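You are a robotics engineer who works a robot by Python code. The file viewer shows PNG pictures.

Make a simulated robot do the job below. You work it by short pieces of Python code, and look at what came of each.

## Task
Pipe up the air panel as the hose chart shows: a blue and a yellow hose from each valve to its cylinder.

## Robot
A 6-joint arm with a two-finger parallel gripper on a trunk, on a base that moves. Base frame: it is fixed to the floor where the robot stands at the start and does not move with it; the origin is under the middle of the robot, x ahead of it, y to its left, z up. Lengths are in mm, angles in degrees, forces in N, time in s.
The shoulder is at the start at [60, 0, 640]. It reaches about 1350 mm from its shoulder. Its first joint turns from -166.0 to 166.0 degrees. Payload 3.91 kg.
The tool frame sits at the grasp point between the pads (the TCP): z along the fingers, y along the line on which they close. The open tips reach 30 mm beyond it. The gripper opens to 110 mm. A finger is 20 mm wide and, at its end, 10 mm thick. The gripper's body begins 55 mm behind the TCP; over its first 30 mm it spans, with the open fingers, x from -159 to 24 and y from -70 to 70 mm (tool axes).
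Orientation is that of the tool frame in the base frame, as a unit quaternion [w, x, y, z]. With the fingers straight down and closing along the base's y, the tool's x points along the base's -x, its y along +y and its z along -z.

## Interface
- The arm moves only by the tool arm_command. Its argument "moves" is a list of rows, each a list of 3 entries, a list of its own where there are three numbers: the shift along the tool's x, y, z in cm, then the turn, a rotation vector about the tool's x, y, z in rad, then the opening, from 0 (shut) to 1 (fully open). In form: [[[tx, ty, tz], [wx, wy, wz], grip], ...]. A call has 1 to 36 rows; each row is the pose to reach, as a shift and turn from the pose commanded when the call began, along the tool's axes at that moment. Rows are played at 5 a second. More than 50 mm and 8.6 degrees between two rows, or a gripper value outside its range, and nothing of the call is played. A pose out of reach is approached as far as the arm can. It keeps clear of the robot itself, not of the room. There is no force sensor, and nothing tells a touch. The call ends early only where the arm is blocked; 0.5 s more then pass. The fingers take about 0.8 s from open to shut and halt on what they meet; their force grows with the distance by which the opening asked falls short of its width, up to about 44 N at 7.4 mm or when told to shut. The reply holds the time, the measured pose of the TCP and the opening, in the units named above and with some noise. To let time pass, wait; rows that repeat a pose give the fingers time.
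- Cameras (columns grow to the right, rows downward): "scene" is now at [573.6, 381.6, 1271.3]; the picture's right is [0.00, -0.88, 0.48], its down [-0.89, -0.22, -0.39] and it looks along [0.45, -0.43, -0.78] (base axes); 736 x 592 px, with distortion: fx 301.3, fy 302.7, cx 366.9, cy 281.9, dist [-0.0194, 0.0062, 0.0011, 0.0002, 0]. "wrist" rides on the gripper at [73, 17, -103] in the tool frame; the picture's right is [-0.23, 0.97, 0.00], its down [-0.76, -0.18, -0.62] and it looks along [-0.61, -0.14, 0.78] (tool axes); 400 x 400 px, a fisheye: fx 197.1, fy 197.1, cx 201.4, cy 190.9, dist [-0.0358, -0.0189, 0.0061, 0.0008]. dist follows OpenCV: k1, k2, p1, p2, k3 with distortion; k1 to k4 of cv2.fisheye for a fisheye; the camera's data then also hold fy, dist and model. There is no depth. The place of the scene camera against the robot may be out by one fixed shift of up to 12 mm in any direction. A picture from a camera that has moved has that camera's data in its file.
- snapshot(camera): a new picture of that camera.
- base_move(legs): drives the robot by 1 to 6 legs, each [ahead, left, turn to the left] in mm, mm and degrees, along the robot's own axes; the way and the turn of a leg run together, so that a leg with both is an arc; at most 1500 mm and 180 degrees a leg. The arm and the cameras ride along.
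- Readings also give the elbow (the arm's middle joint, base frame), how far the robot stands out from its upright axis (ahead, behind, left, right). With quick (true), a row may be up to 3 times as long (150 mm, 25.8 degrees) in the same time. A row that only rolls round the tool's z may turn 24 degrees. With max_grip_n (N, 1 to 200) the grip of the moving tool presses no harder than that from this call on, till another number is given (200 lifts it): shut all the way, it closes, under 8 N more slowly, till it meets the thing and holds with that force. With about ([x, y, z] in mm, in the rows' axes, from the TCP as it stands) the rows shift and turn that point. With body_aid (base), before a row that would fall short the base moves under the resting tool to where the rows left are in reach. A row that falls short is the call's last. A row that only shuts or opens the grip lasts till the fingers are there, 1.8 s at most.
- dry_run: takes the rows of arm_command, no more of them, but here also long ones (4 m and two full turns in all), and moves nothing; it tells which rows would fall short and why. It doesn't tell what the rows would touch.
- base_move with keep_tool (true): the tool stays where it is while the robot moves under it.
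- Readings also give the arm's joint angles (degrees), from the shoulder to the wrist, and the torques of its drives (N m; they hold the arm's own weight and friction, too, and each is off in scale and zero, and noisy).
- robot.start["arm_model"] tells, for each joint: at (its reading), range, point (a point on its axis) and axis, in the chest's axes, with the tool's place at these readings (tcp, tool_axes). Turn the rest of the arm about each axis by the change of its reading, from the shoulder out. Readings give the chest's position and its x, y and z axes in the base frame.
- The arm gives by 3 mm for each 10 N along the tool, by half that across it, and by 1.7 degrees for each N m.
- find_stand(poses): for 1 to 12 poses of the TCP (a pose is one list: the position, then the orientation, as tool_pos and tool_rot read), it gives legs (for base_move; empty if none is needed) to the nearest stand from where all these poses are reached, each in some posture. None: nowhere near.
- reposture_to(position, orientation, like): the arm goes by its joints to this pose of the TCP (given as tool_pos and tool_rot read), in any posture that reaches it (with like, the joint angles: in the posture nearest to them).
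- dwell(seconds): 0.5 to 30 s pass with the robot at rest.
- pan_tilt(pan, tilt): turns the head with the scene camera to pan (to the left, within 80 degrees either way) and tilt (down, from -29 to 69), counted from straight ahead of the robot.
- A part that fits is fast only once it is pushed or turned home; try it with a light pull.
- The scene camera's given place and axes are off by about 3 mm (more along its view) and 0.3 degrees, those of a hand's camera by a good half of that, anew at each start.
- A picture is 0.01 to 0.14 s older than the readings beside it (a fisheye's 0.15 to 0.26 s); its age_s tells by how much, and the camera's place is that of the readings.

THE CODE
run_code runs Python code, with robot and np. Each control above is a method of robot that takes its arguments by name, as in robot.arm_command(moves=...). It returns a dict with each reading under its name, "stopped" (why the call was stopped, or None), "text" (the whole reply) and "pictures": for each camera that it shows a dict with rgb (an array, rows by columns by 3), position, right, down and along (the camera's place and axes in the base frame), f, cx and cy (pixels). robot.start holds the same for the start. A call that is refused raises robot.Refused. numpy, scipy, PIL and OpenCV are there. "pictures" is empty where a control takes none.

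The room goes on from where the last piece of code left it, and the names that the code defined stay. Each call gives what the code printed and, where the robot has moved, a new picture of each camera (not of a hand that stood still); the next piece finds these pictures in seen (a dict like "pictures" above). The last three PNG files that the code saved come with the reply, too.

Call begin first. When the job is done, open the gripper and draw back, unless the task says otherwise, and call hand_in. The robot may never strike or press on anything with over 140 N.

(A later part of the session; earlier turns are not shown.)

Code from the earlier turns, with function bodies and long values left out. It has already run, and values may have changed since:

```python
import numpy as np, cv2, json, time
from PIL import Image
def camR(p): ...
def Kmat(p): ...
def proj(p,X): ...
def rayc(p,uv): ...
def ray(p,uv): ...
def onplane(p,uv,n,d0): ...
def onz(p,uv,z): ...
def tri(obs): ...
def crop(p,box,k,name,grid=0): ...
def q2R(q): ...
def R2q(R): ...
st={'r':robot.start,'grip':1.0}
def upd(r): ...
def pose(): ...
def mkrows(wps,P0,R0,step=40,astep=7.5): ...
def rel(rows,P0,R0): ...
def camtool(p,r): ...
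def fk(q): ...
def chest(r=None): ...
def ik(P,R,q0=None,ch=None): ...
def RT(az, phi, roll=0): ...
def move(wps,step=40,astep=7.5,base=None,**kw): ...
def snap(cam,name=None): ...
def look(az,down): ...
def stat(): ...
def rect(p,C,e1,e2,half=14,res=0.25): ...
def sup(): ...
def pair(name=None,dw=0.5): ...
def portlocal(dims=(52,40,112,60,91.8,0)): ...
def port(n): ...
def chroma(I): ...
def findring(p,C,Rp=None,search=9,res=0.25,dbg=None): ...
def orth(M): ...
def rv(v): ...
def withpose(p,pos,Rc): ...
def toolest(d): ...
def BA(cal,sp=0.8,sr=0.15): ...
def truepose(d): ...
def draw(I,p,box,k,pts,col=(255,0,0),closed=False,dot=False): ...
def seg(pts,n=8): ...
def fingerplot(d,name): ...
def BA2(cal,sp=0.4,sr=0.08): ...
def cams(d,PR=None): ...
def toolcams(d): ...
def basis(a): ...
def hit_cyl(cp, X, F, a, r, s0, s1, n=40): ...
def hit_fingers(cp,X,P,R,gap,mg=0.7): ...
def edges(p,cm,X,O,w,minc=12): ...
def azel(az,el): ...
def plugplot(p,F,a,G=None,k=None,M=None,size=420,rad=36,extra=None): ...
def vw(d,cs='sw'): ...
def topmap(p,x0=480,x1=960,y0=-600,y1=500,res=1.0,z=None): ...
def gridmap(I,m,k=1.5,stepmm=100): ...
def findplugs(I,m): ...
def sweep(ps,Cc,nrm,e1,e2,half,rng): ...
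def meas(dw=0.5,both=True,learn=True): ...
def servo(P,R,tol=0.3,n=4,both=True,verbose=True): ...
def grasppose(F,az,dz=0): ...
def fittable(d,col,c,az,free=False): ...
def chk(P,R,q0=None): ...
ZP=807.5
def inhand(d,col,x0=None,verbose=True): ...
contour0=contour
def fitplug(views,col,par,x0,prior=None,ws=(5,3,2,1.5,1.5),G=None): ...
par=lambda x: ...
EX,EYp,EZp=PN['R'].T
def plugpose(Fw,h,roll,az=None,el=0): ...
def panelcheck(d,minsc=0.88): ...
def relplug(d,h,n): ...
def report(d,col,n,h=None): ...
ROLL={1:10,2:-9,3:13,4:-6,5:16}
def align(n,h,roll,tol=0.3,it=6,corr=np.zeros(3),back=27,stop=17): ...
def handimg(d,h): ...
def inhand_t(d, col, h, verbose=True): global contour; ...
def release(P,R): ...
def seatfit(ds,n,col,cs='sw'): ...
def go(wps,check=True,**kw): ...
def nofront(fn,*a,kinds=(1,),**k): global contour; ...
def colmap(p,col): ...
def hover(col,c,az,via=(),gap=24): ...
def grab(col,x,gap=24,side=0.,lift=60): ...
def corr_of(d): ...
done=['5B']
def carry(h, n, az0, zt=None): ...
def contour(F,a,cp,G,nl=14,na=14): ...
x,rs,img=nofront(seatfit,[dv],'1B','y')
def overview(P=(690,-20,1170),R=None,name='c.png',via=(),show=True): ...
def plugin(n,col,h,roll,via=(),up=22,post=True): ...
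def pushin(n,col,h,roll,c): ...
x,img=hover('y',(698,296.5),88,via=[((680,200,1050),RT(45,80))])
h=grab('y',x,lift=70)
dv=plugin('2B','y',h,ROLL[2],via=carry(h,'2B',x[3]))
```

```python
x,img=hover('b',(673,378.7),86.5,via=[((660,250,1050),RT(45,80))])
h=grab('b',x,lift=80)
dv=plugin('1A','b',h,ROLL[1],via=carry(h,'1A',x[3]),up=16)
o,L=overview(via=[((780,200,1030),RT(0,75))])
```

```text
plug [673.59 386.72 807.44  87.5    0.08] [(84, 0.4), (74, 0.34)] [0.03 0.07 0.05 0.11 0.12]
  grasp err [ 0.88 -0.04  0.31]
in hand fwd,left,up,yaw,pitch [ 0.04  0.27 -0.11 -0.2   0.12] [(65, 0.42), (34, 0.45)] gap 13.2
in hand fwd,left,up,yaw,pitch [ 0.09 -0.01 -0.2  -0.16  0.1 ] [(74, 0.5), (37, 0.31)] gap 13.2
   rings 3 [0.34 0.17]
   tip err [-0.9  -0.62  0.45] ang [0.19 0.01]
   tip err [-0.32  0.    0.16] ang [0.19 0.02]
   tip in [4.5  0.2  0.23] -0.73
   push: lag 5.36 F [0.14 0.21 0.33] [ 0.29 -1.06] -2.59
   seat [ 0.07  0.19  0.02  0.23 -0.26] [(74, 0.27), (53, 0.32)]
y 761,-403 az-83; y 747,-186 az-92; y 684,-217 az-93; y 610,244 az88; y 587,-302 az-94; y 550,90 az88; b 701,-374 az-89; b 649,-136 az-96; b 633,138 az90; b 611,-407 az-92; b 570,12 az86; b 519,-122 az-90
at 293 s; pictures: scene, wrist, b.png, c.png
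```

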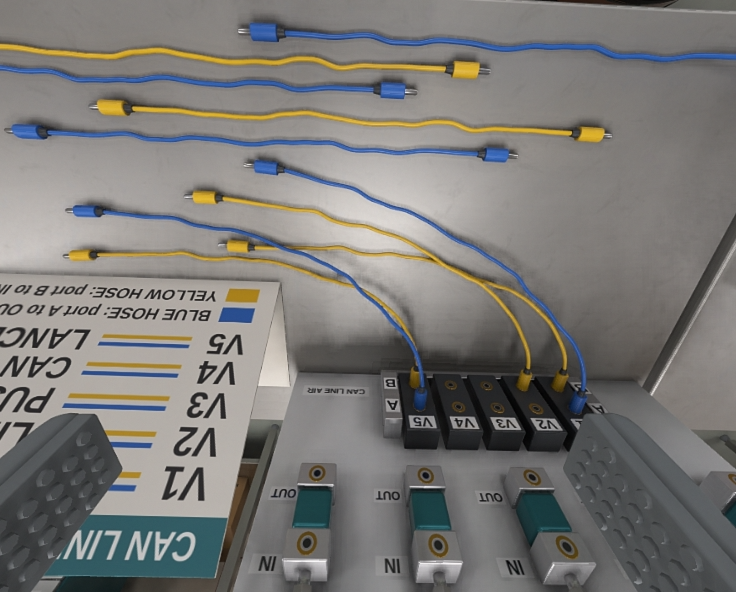

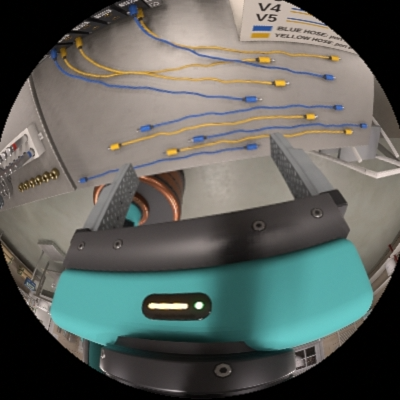

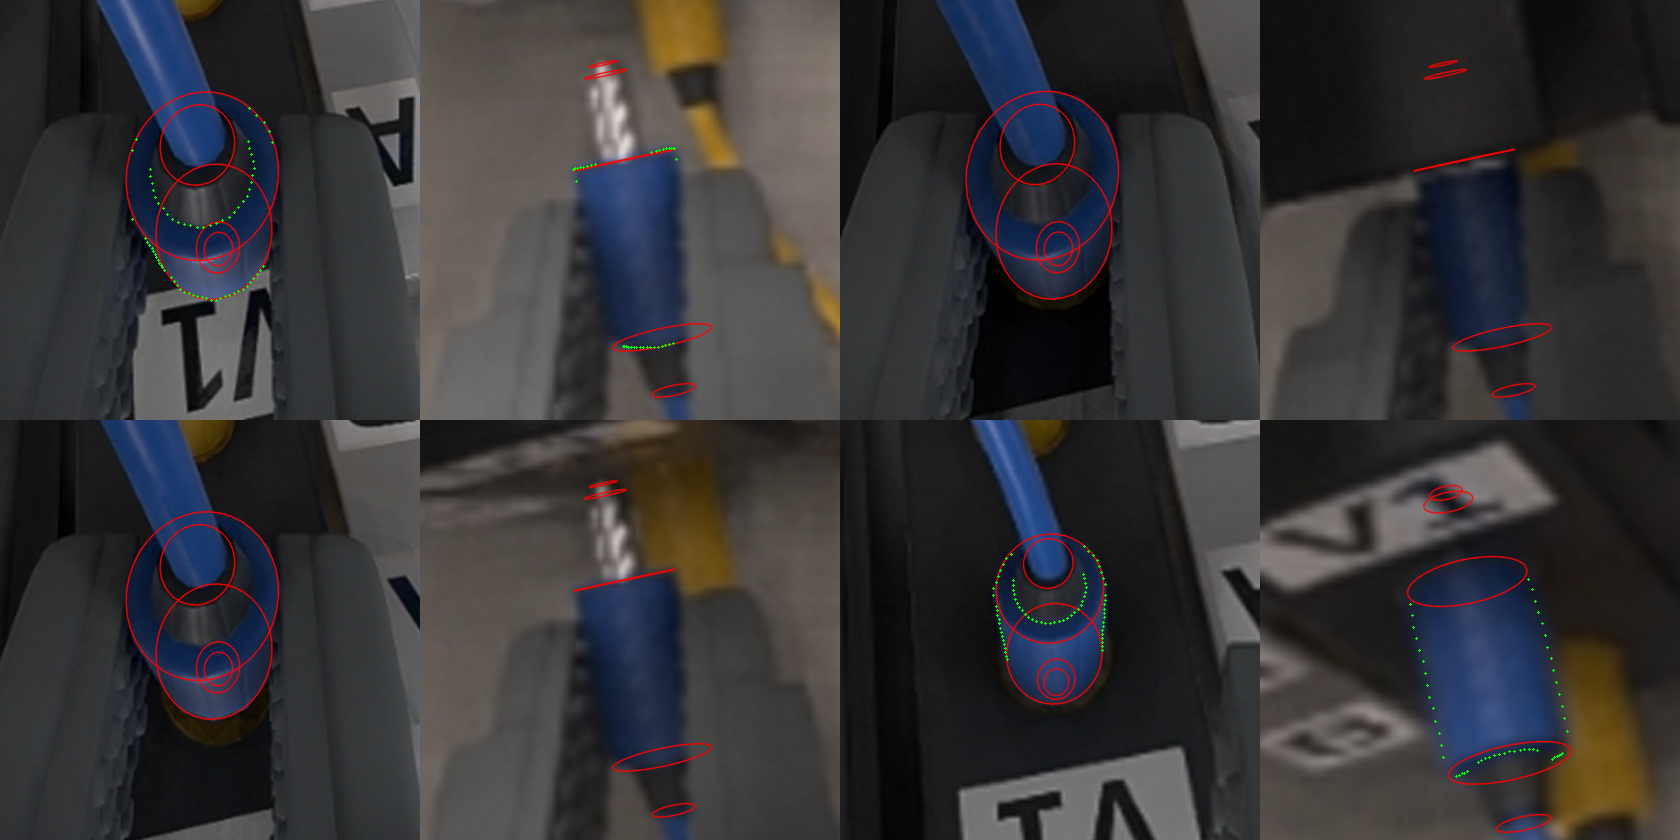

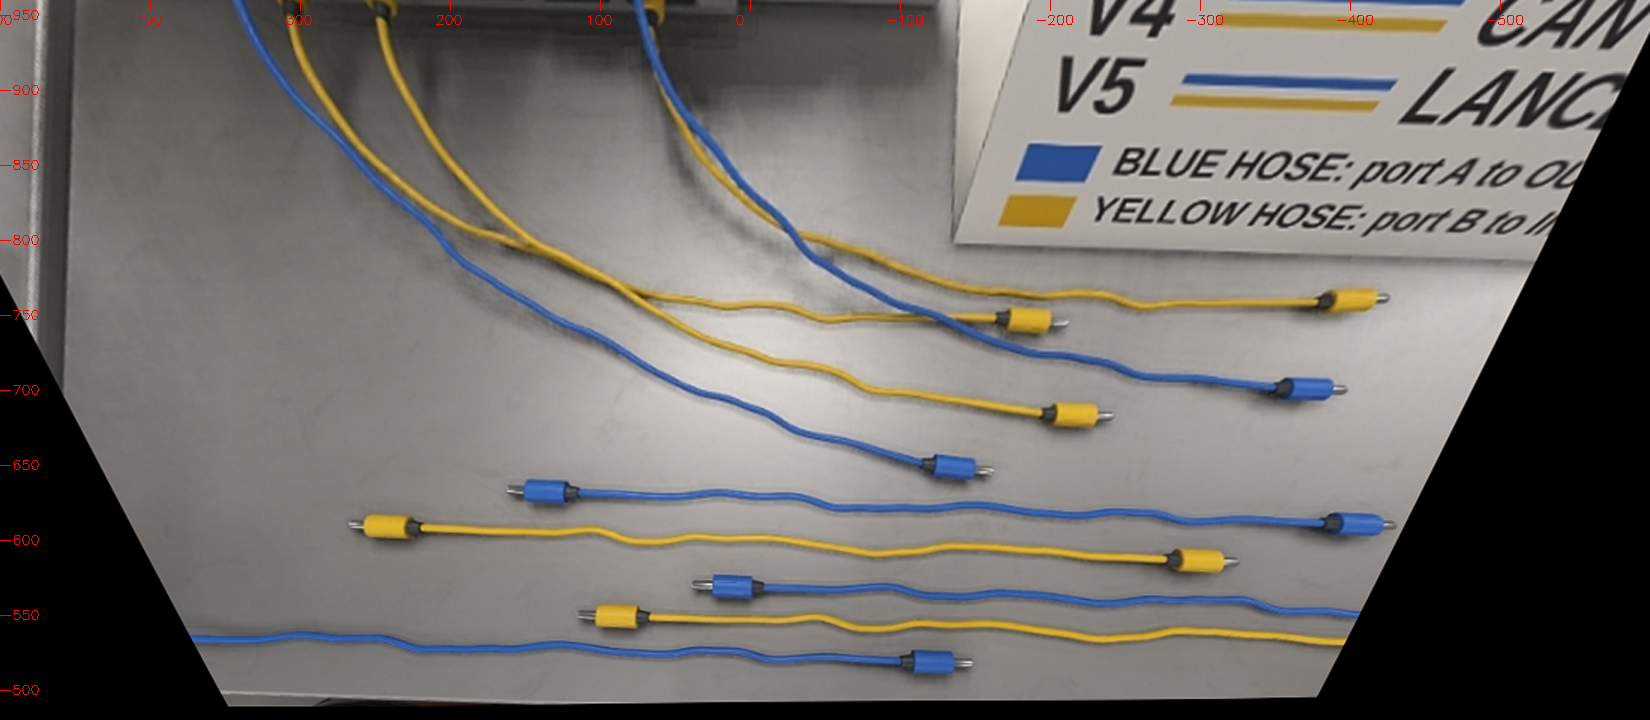

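```python
x,img=hover('b',(633,137.6),88.5,via=[((640,80,1050),RT(45,80))])
h=grab('b',x,gap=23,lift=45)
assert go([plugpose(np.array([637,385,862.]),h,0,88)],step=22)
dv=plugin('2A','b',h,ROLL[2],via=carry(h,'2A',88),up=16)
o,L=overview(via=[((780,160,1030),RT(0,75))])
```

```text
plug [633.84 148.24 807.58  87.53  -0.14] [(84, 0.38), (74, 0.28)] [0.03 0.07 0.05 0.11 0.11]
  grasp err [ 0.35 -0.76 -0.  ]
in hand fwd,left,up,yaw,pitch [ 1.19  0.25  0.05 -0.14  0.42] [(62, 0.45), (40, 0.45)] gap 13.1
in hand fwd,left,up,yaw,pitch [ 1.2  -0.04 -0.04 -0.2   0.55] [(70, 0.5), (40, 0.23)] gap 13.1
   rings 4 [0.01 0.08]
   tip err [-0.16 -0.28 -0.97] ang [-0.01 -0.37]
   tip err [-0.37  0.01  0.35] ang [-0.01 -0.37]
   tip in [4.23 0.08 0.29] -0.84
   push: lag 5.24 F [0.26 0.12 0.28] [-0.23 -1.16] -2.79
   seat [ 0.09  0.07 -0.03  0.25 -0.19] [(72, 0.29), (53, 0.32)]
y 761,-403 az-83; y 747,-186 az-91; y 684,-217 az-92; y 610,244 az88; y 587,-302 az-94; y 550,90 az89; b 701,-374 az-89; b 654,-137 az-97; b 604,-175 az-90; b 570,12 az87; b 519,-122 az-91
at 327 s; pictures: scene, wrist, b.png, c.png
```

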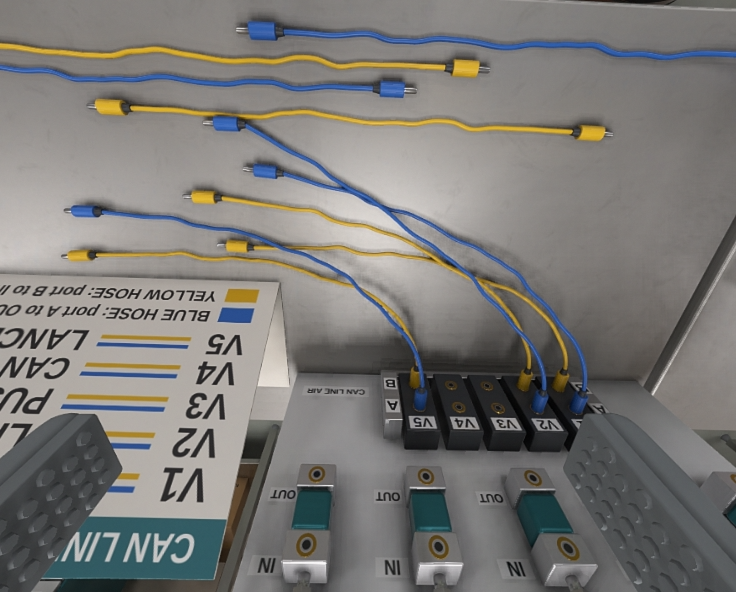

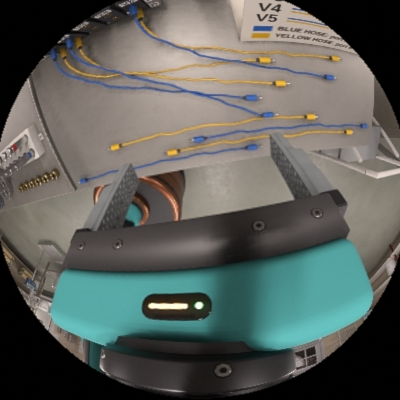

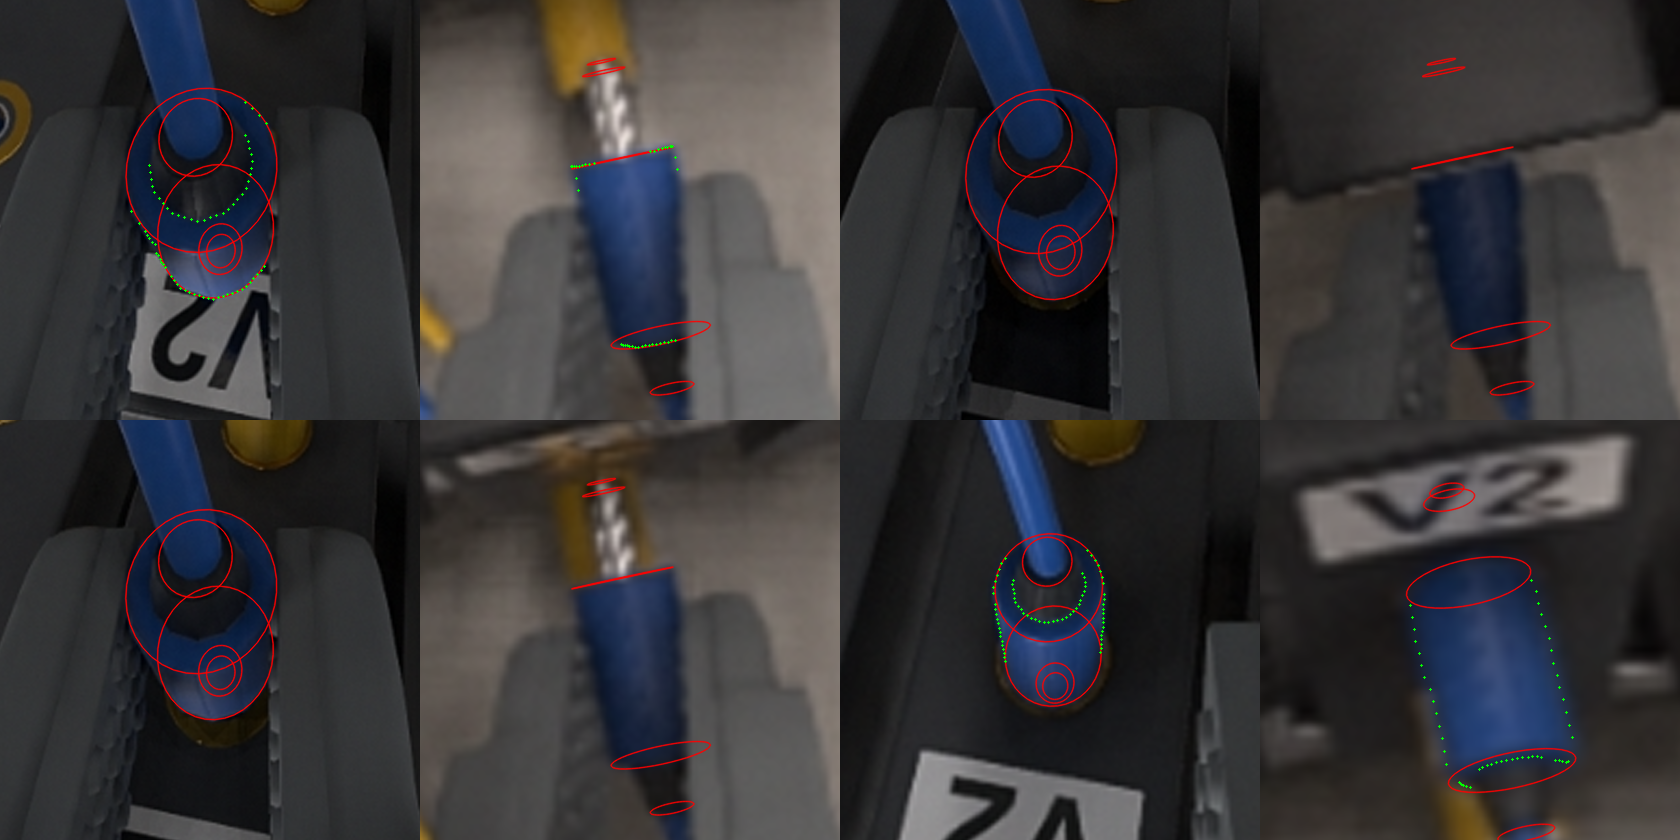

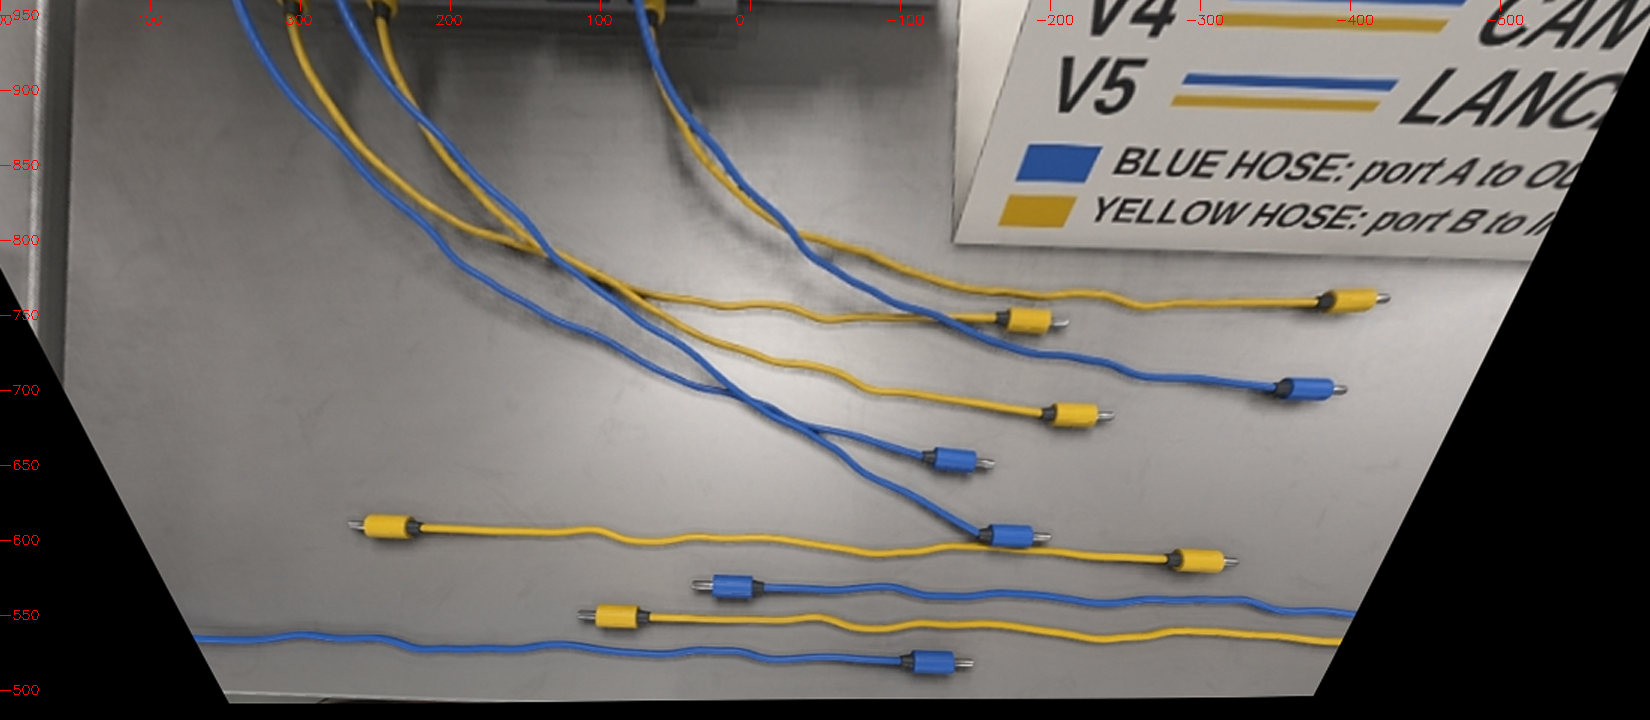

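```python
x,img=hover('y',(609.7,243.6),88,via=[((620,150,1050),RT(45,80))])
h=grab('y',x,lift=60)
assert go([plugpose(np.array([605,215,1040.]),h,0,88),plugpose(np.array([730,160,1040.]),h,0,45),plugpose(np.array([850,105,985.]),h,0)],step=22,astep=6)
dv=plugin('4B','y',h,ROLL[4],via=[plugpose(port('4B')-48*EX+[0,0,70],h,ROLL[4])])
o,L=overview(via=[((780,100,1030),RT(0,75))])
```

```text
plug [610.38 252.95 807.64  87.52  -0.21] [(84, 0.34), (74, 0.29)] [0.03 0.07 0.05 0.11 0.12]
  grasp err [0.45 0.02 0.03]
in hand fwd,left,up,yaw,pitch [ 0.09  0.28  0.07 -0.27  0.41] [(60, 0.45), (32, 0.37)] gap 13.0
in hand fwd,left,up,yaw,pitch [ 0.11  0.02  0.06 -0.13  0.61] [(73, 0.61), (37, 0.4)] gap 13.0
   rings 1 [0.09 0.05]
   tip err [ 0.12 -0.19 -0.43] ang [0.14 0.04]
   tip err [ 0.91  0.24 -0.03] ang [0.14 0.04]
   tip in [4.21 0.03 0.28] -0.88
   push: lag 5.38 F [ 0.12 -0.03  0.32] [ 0.23 -0.91] -3.28
   seat [-0.19  0.02  0.61  0.47  0.67] [(72, 0.46), (46, 0.27)]
y 761,-403 az-83; y 747,-186 az-94; y 684,-217 az-93; y 568,-249 az-92; y 550,90 az88; b 701,-374 az-88; b 653,-137 az-95; b 624,-172 az-100; b 570,12 az88; b 519,-122 az-90
at 361 s; pictures: scene, wrist, b.png, c.png
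```

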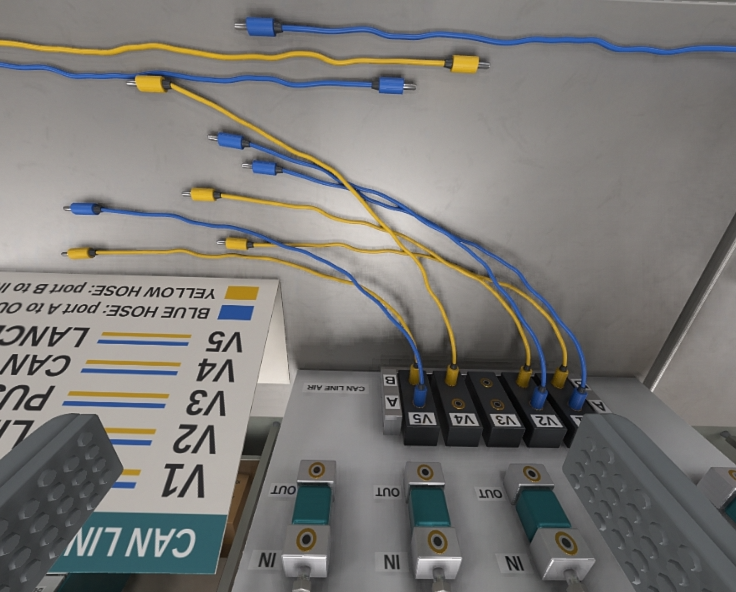

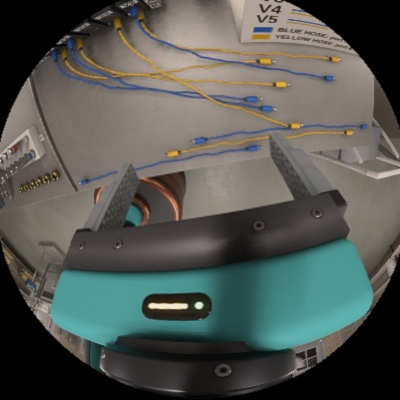

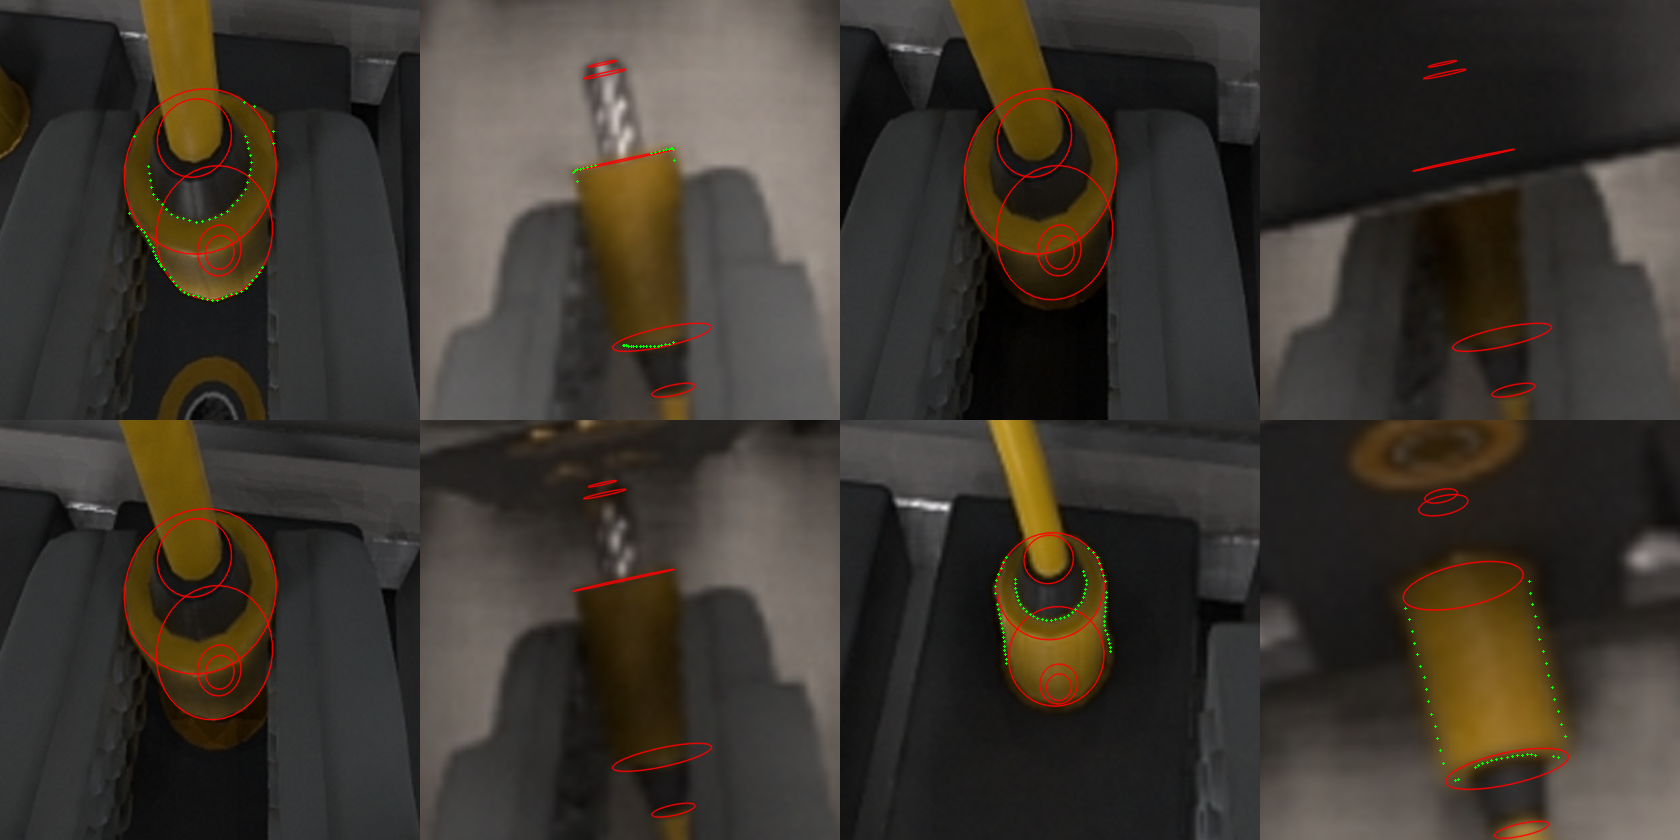

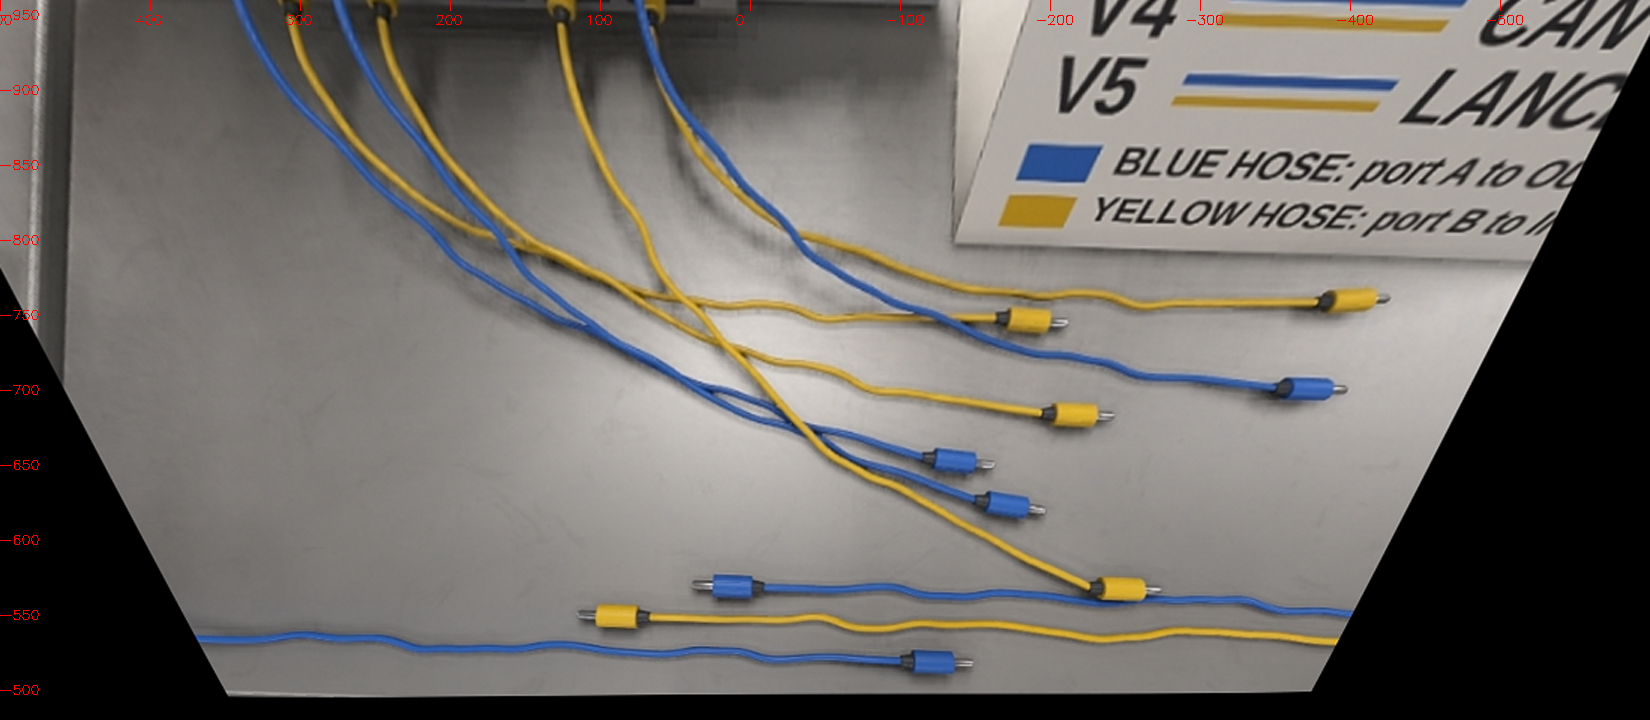

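```python
x,img=hover('b',(569.6,12.1),87,via=[((600,0,1050),RT(45,80))])
h=grab('b',x,gap=22,side=-0.5,lift=50)
assert go([plugpose(np.array([563,150,875.]),h,0,89),plugpose(np.array([563,335,885.]),h,0,89)],step=18)
assert go([plugpose(np.array([700,270,965.]),h,0,55),plugpose(np.array([800,170,965.]),h,0,20),plugpose(np.array([860,110,945.]),h,0)],step=22,astep=6)
dv=plugin('4A','b',h,ROLL[4],up=16)
o,L=overview(via=[((780,100,1030),RT(0,75))])
```

```text
plug [570.44  24.87 807.5   87.62  -0.  ] [(84, 0.37), (74, 0.27)] [0.03 0.07 0.05 0.11 0.11]
  grasp err [-0.47 -0.87  2.9 ]
Traceback (most recent call last):
  File "code50", line 3, in <module>
    h=grab('b',x,gap=22,side=-0.5,lift=50)
  File "code43", line 18, in grab
    assert e[2]<2.0 and np.hypot(e[0],e[1])<2.5,'fingers not down'
           ^^^^^^^^^^^^^^^^^^^^^^^^^^^^^^^^^^^^
AssertionError: fingers not down
at 369 s; pictures: scene, wrist
```

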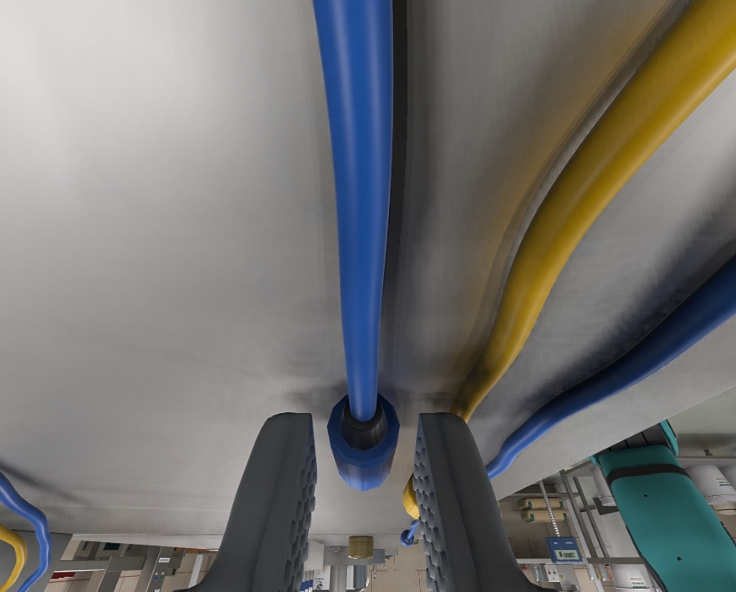

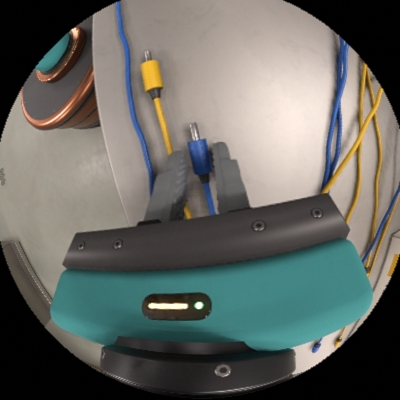

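```python
P,R=grasppose(np.r_[x[:2],ZP],x[3],45)
assert go([(P,R)],step=15);d=meas();x,img=fittable(d,'b',x[:2]-13*azel(x[3],0)[:2],x[3],True)
I,m=topmap(cams(d)['s'],520,620,-40,100,0.2,z=802.3);Image.fromarray(gridmap(I,m,1.5,20)).save('a.png')
h=grab('b',x,gap=18.5,side=-1.6,lift=50)
```

```text
plug [570.44  24.83 807.61  87.68  -0.04] [(84, 0.34), (62, 0.28)] [0.03 0.07 0.05 0.11 0.12]
  grasp err [-0.09  0.32  0.41]
in hand fwd,left,up,yaw,pitch [-0.62  0.39 -0.08  0.25  0.61] [(68, 0.45), (38, 0.39)] gap 13.3
at 377 s; pictures: scene, wrist, a.png
```

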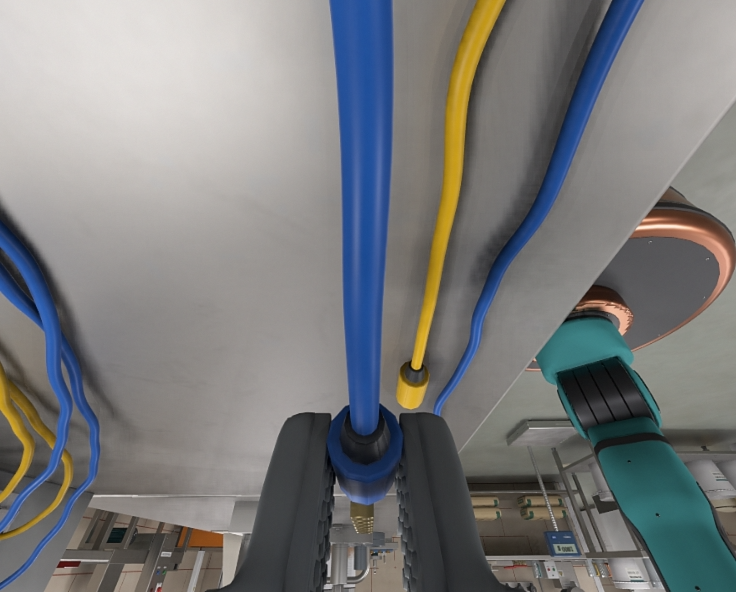

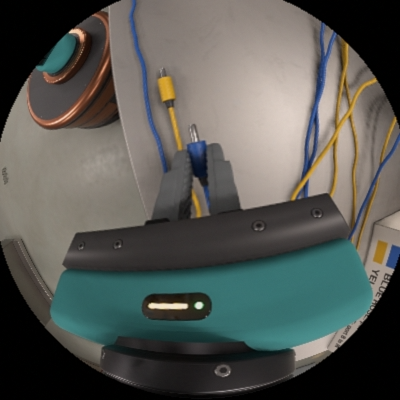

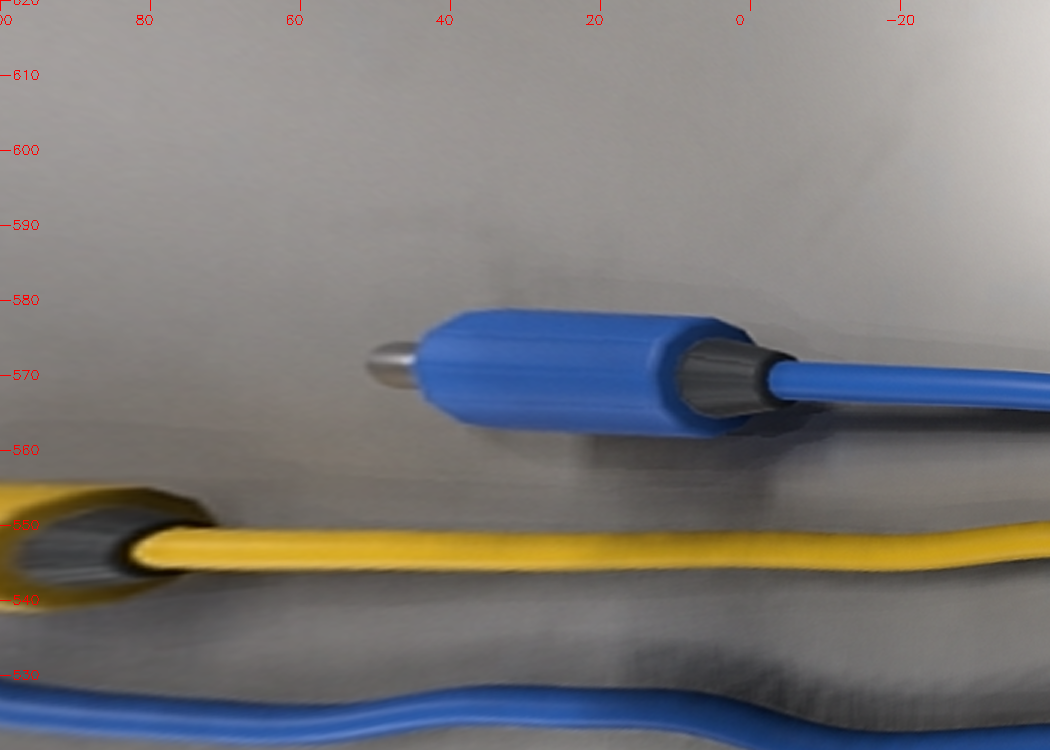

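```python
assert go([plugpose(np.array([566,150,875.]),h,0,89),plugpose(np.array([565,335,885.]),h,0,89)],step=18)
assert go([plugpose(np.array([700,270,965.]),h,0,55),plugpose(np.array([800,170,965.]),h,0,20),plugpose(np.array([860,110,945.]),h,0)],step=22,astep=6)
dv=plugin('4A','b',h,ROLL[4],up=16)
o,L=overview(via=[((780,100,1030),RT(0,75))])
```

```text
in hand fwd,left,up,yaw,pitch [-0.67  0.12 -0.15  0.33  0.58] [(78, 0.5), (37, 0.34)] gap 13.3
   rings 2 [0.05 0.07]
   tip err [-0.87  0.2   0.68] ang [0.28 0.09]
   tip err [ 0.15 -0.37 -0.02] ang [0.28 0.09]
   tip in [4.32 0.03 0.2 ] -0.95
   push: lag 5.43 F [0.07 0.13 0.3 ] [-0.01 -0.94] -3.56
   seat [ 0.2  -0.22 -0.05 -0.41 -0.22] [(74, 0.3), (54, 0.35)]
y 761,-403 az-84; y 747,-186 az-92; y 684,-217 az-93; y 563,-214 az-111; y 550,90 az88; b 701,-374 az-90; b 653,-136 az-94; b 626,-170 az-99; b 546,-207 az-94; b 519,-122 az-91
at 402 s; pictures: scene, wrist, b.png, c.png
```

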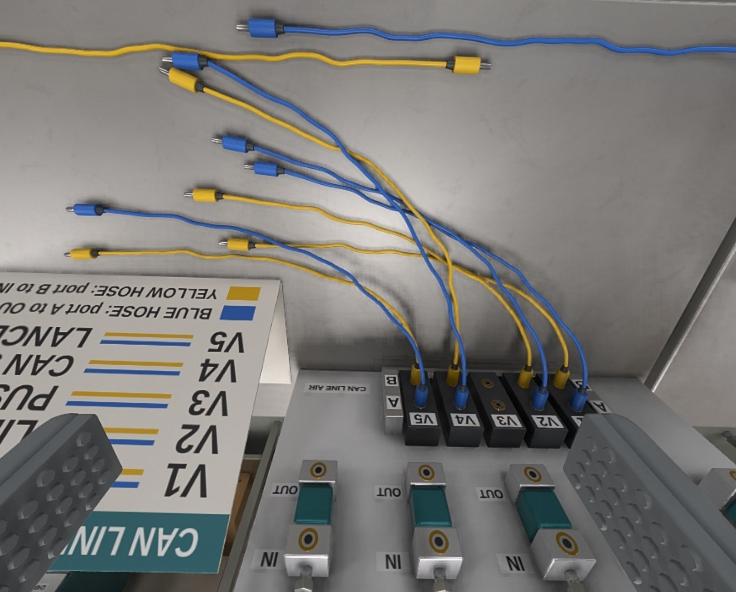

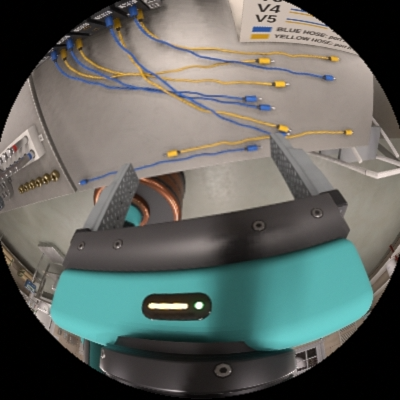

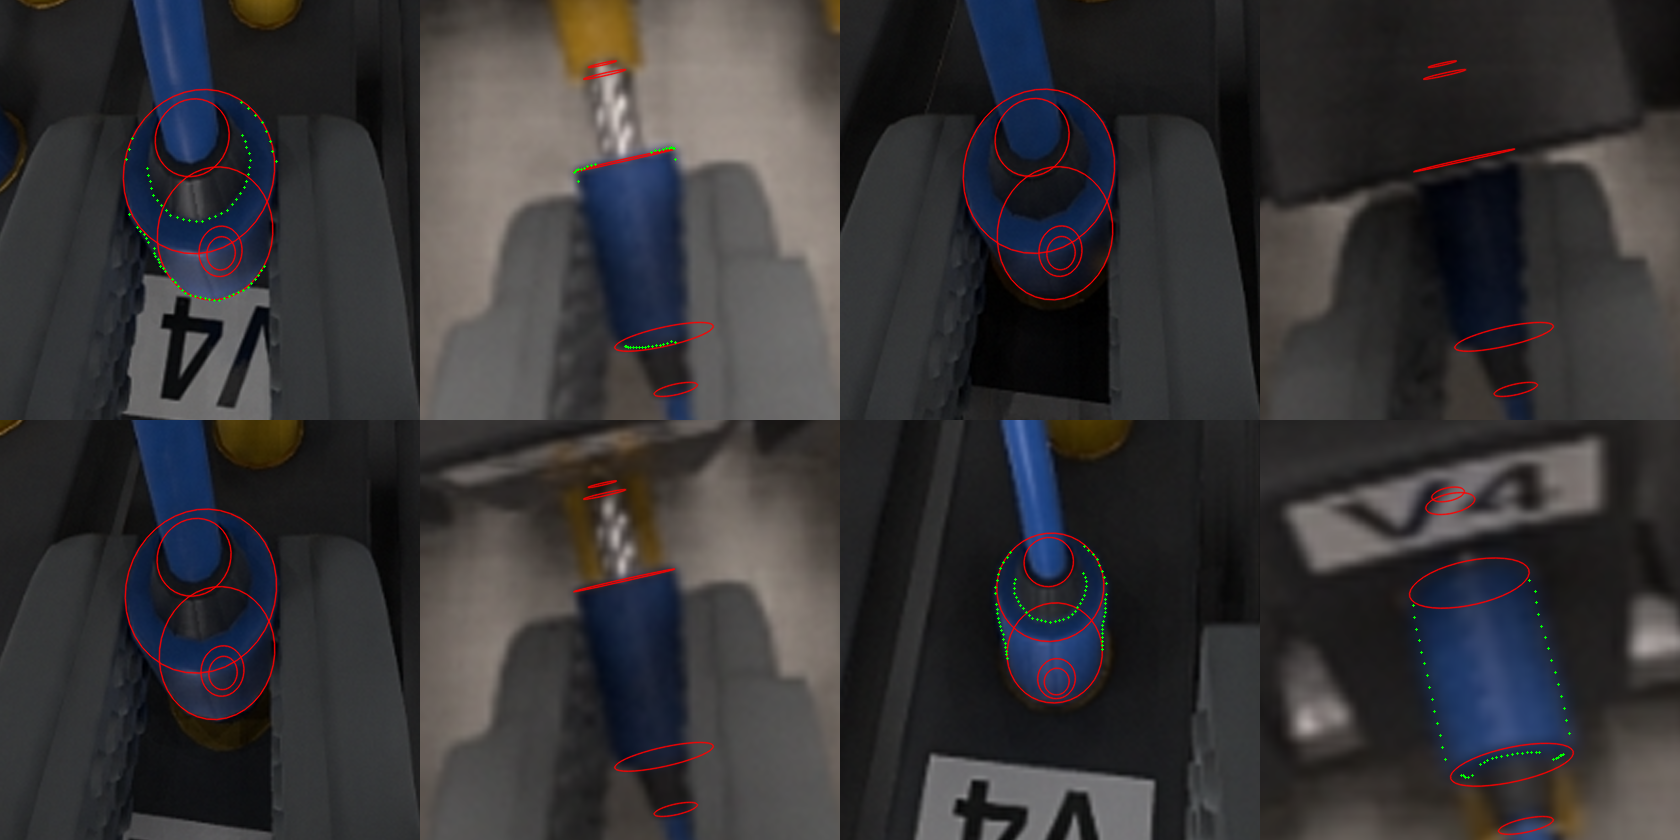

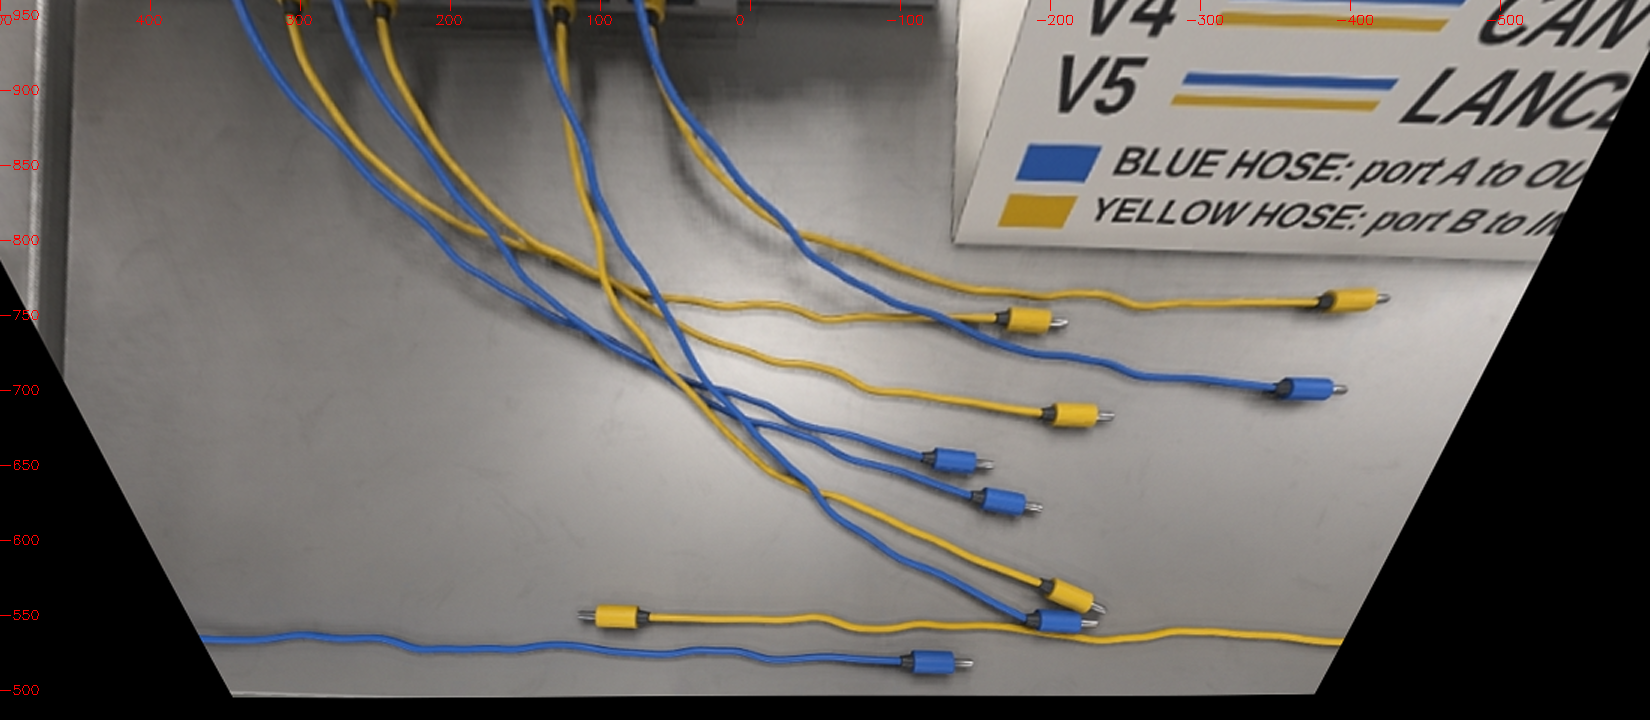

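```python
def closemap(d,c,half=70,z=805,name='a.png',k=1.0):
    out=[]
    for cam in 'sw':
        I,m=topmap(cams(d)[cam],c[0]-half,c[0]+half,c[1]-half,c[1]+half,0.2,z=z);out.append(gridmap(I,m,k,20))
    Image.fromarray(np.hstack(out)).save(name)
def tippose(xy,az,ztip):
    R=RT(az,90);return np.array([xy[0],xy[1],ztip+30.]),R
assert go([((640,-100,1050),RT(35,90),0.5),(*tippose((590,-150),65,880),0.5)]);d=meas();closemap(d,(580,-185),80)
```

```text
at 405 s; pictures: scene, wrist, a.png
```

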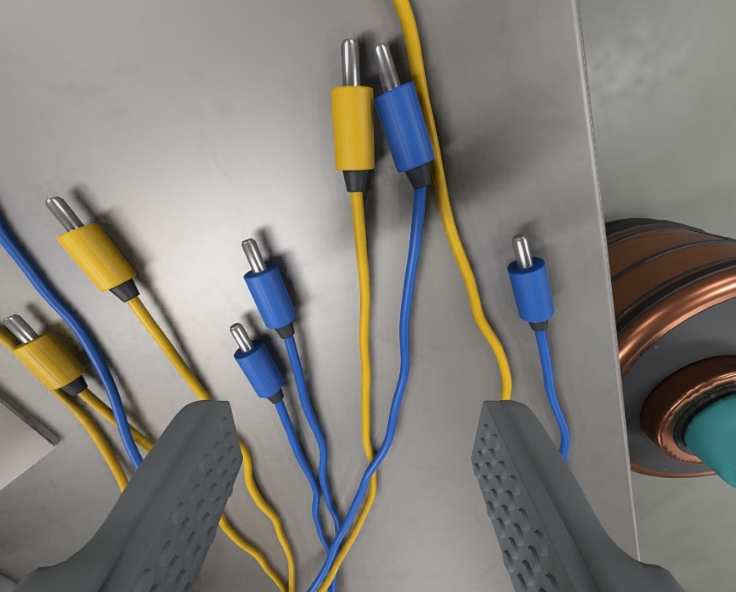

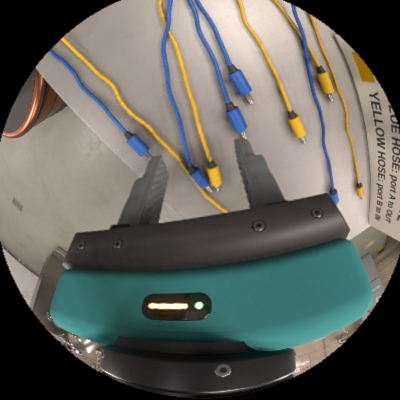

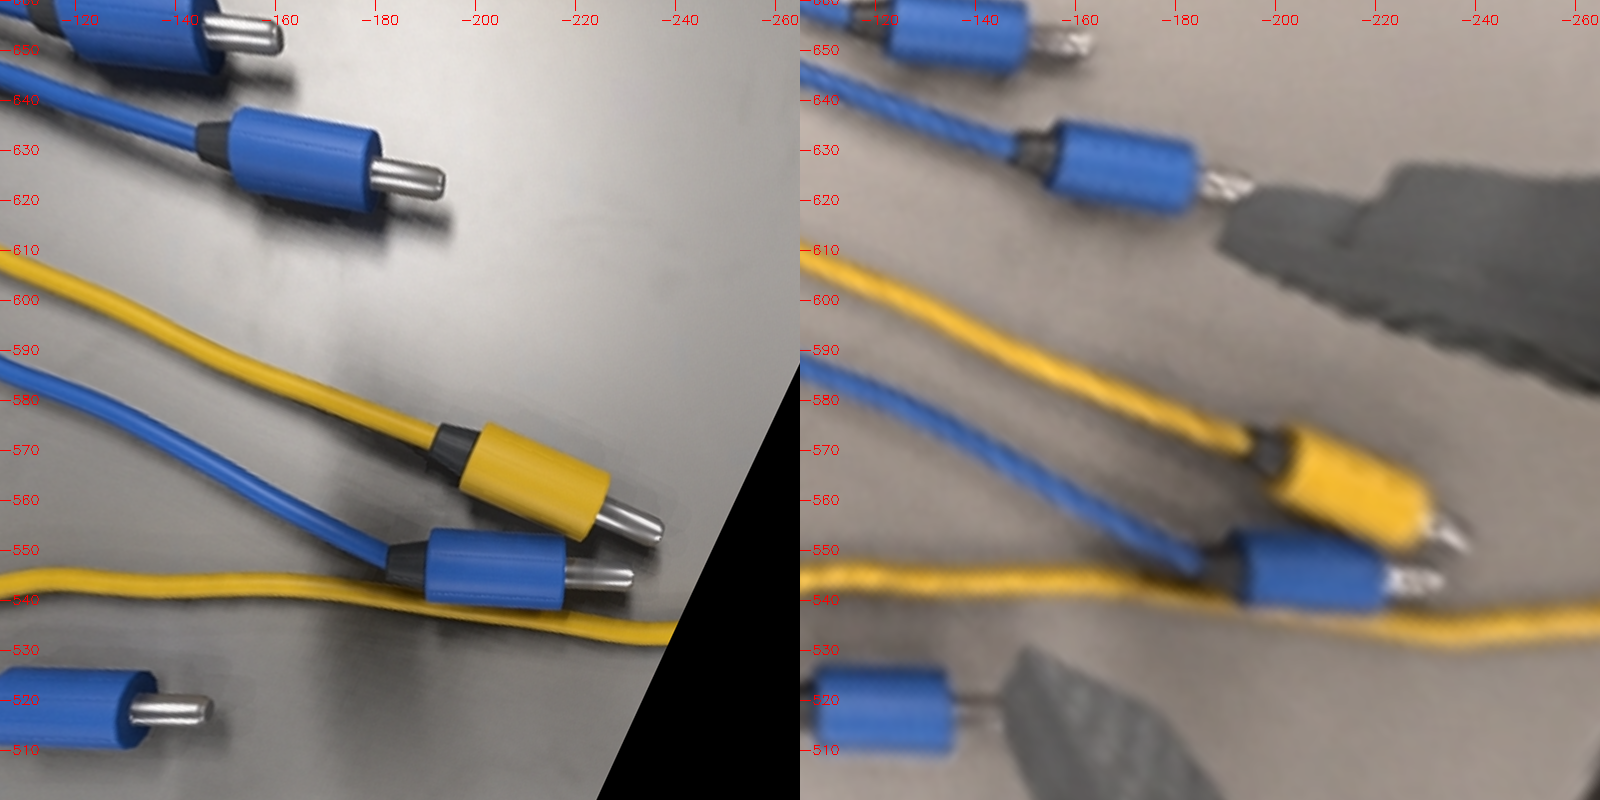

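```python
def hosemove(xy,az,path,gap=10.5,hold=2.6,lift=40):
    P,R=tippose(xy,az,801.0)
    assert go([(P+[0,0,35],R,gap/110)]) and go([(P+[0,0,22],R)],step=7);meas(both=False)
    assert go([(P,R)],step=6);d=meas(learn=False);e=d['TP']-P;print('  down err',e);st['low']=d
    assert e[2]<2.0
    assert go([(P,R,hold/110)]);print('  gap',st['r']['finger_gap'])
    W=[(P+[0,0,lift],R)]+[tippose(p,a,801+lift) for p,a in path];Pe,Re=tippose(*path[-1],801.8)
    assert go(W,step=12,astep=4);dm=meas(learn=False);print('  gap',dm['gap'])
    assert go([(Pe+[0,0,10],Re),(Pe,Re)],step=8) and go([(Pe,Re,14/110)]) and go([(Pe+[0,0,25],Re),(Pe+[0,0,80],Re,0.4)],step=15)
    return meas(),dm
d,dm=hosemove((578.7,-175),67.5,[((604,-214),78)]);closemap(d,(585,-200),80)
Image.fromarray(np.hstack([st['low']['s']['rgb'],dm['s']['rgb']])).save('b.png')
```

```text
down err [ 0.55  0.06 -0.36]
  gap 4.4
  gap 4.4
at 417 s; pictures: scene, wrist, a.png, b.png
```

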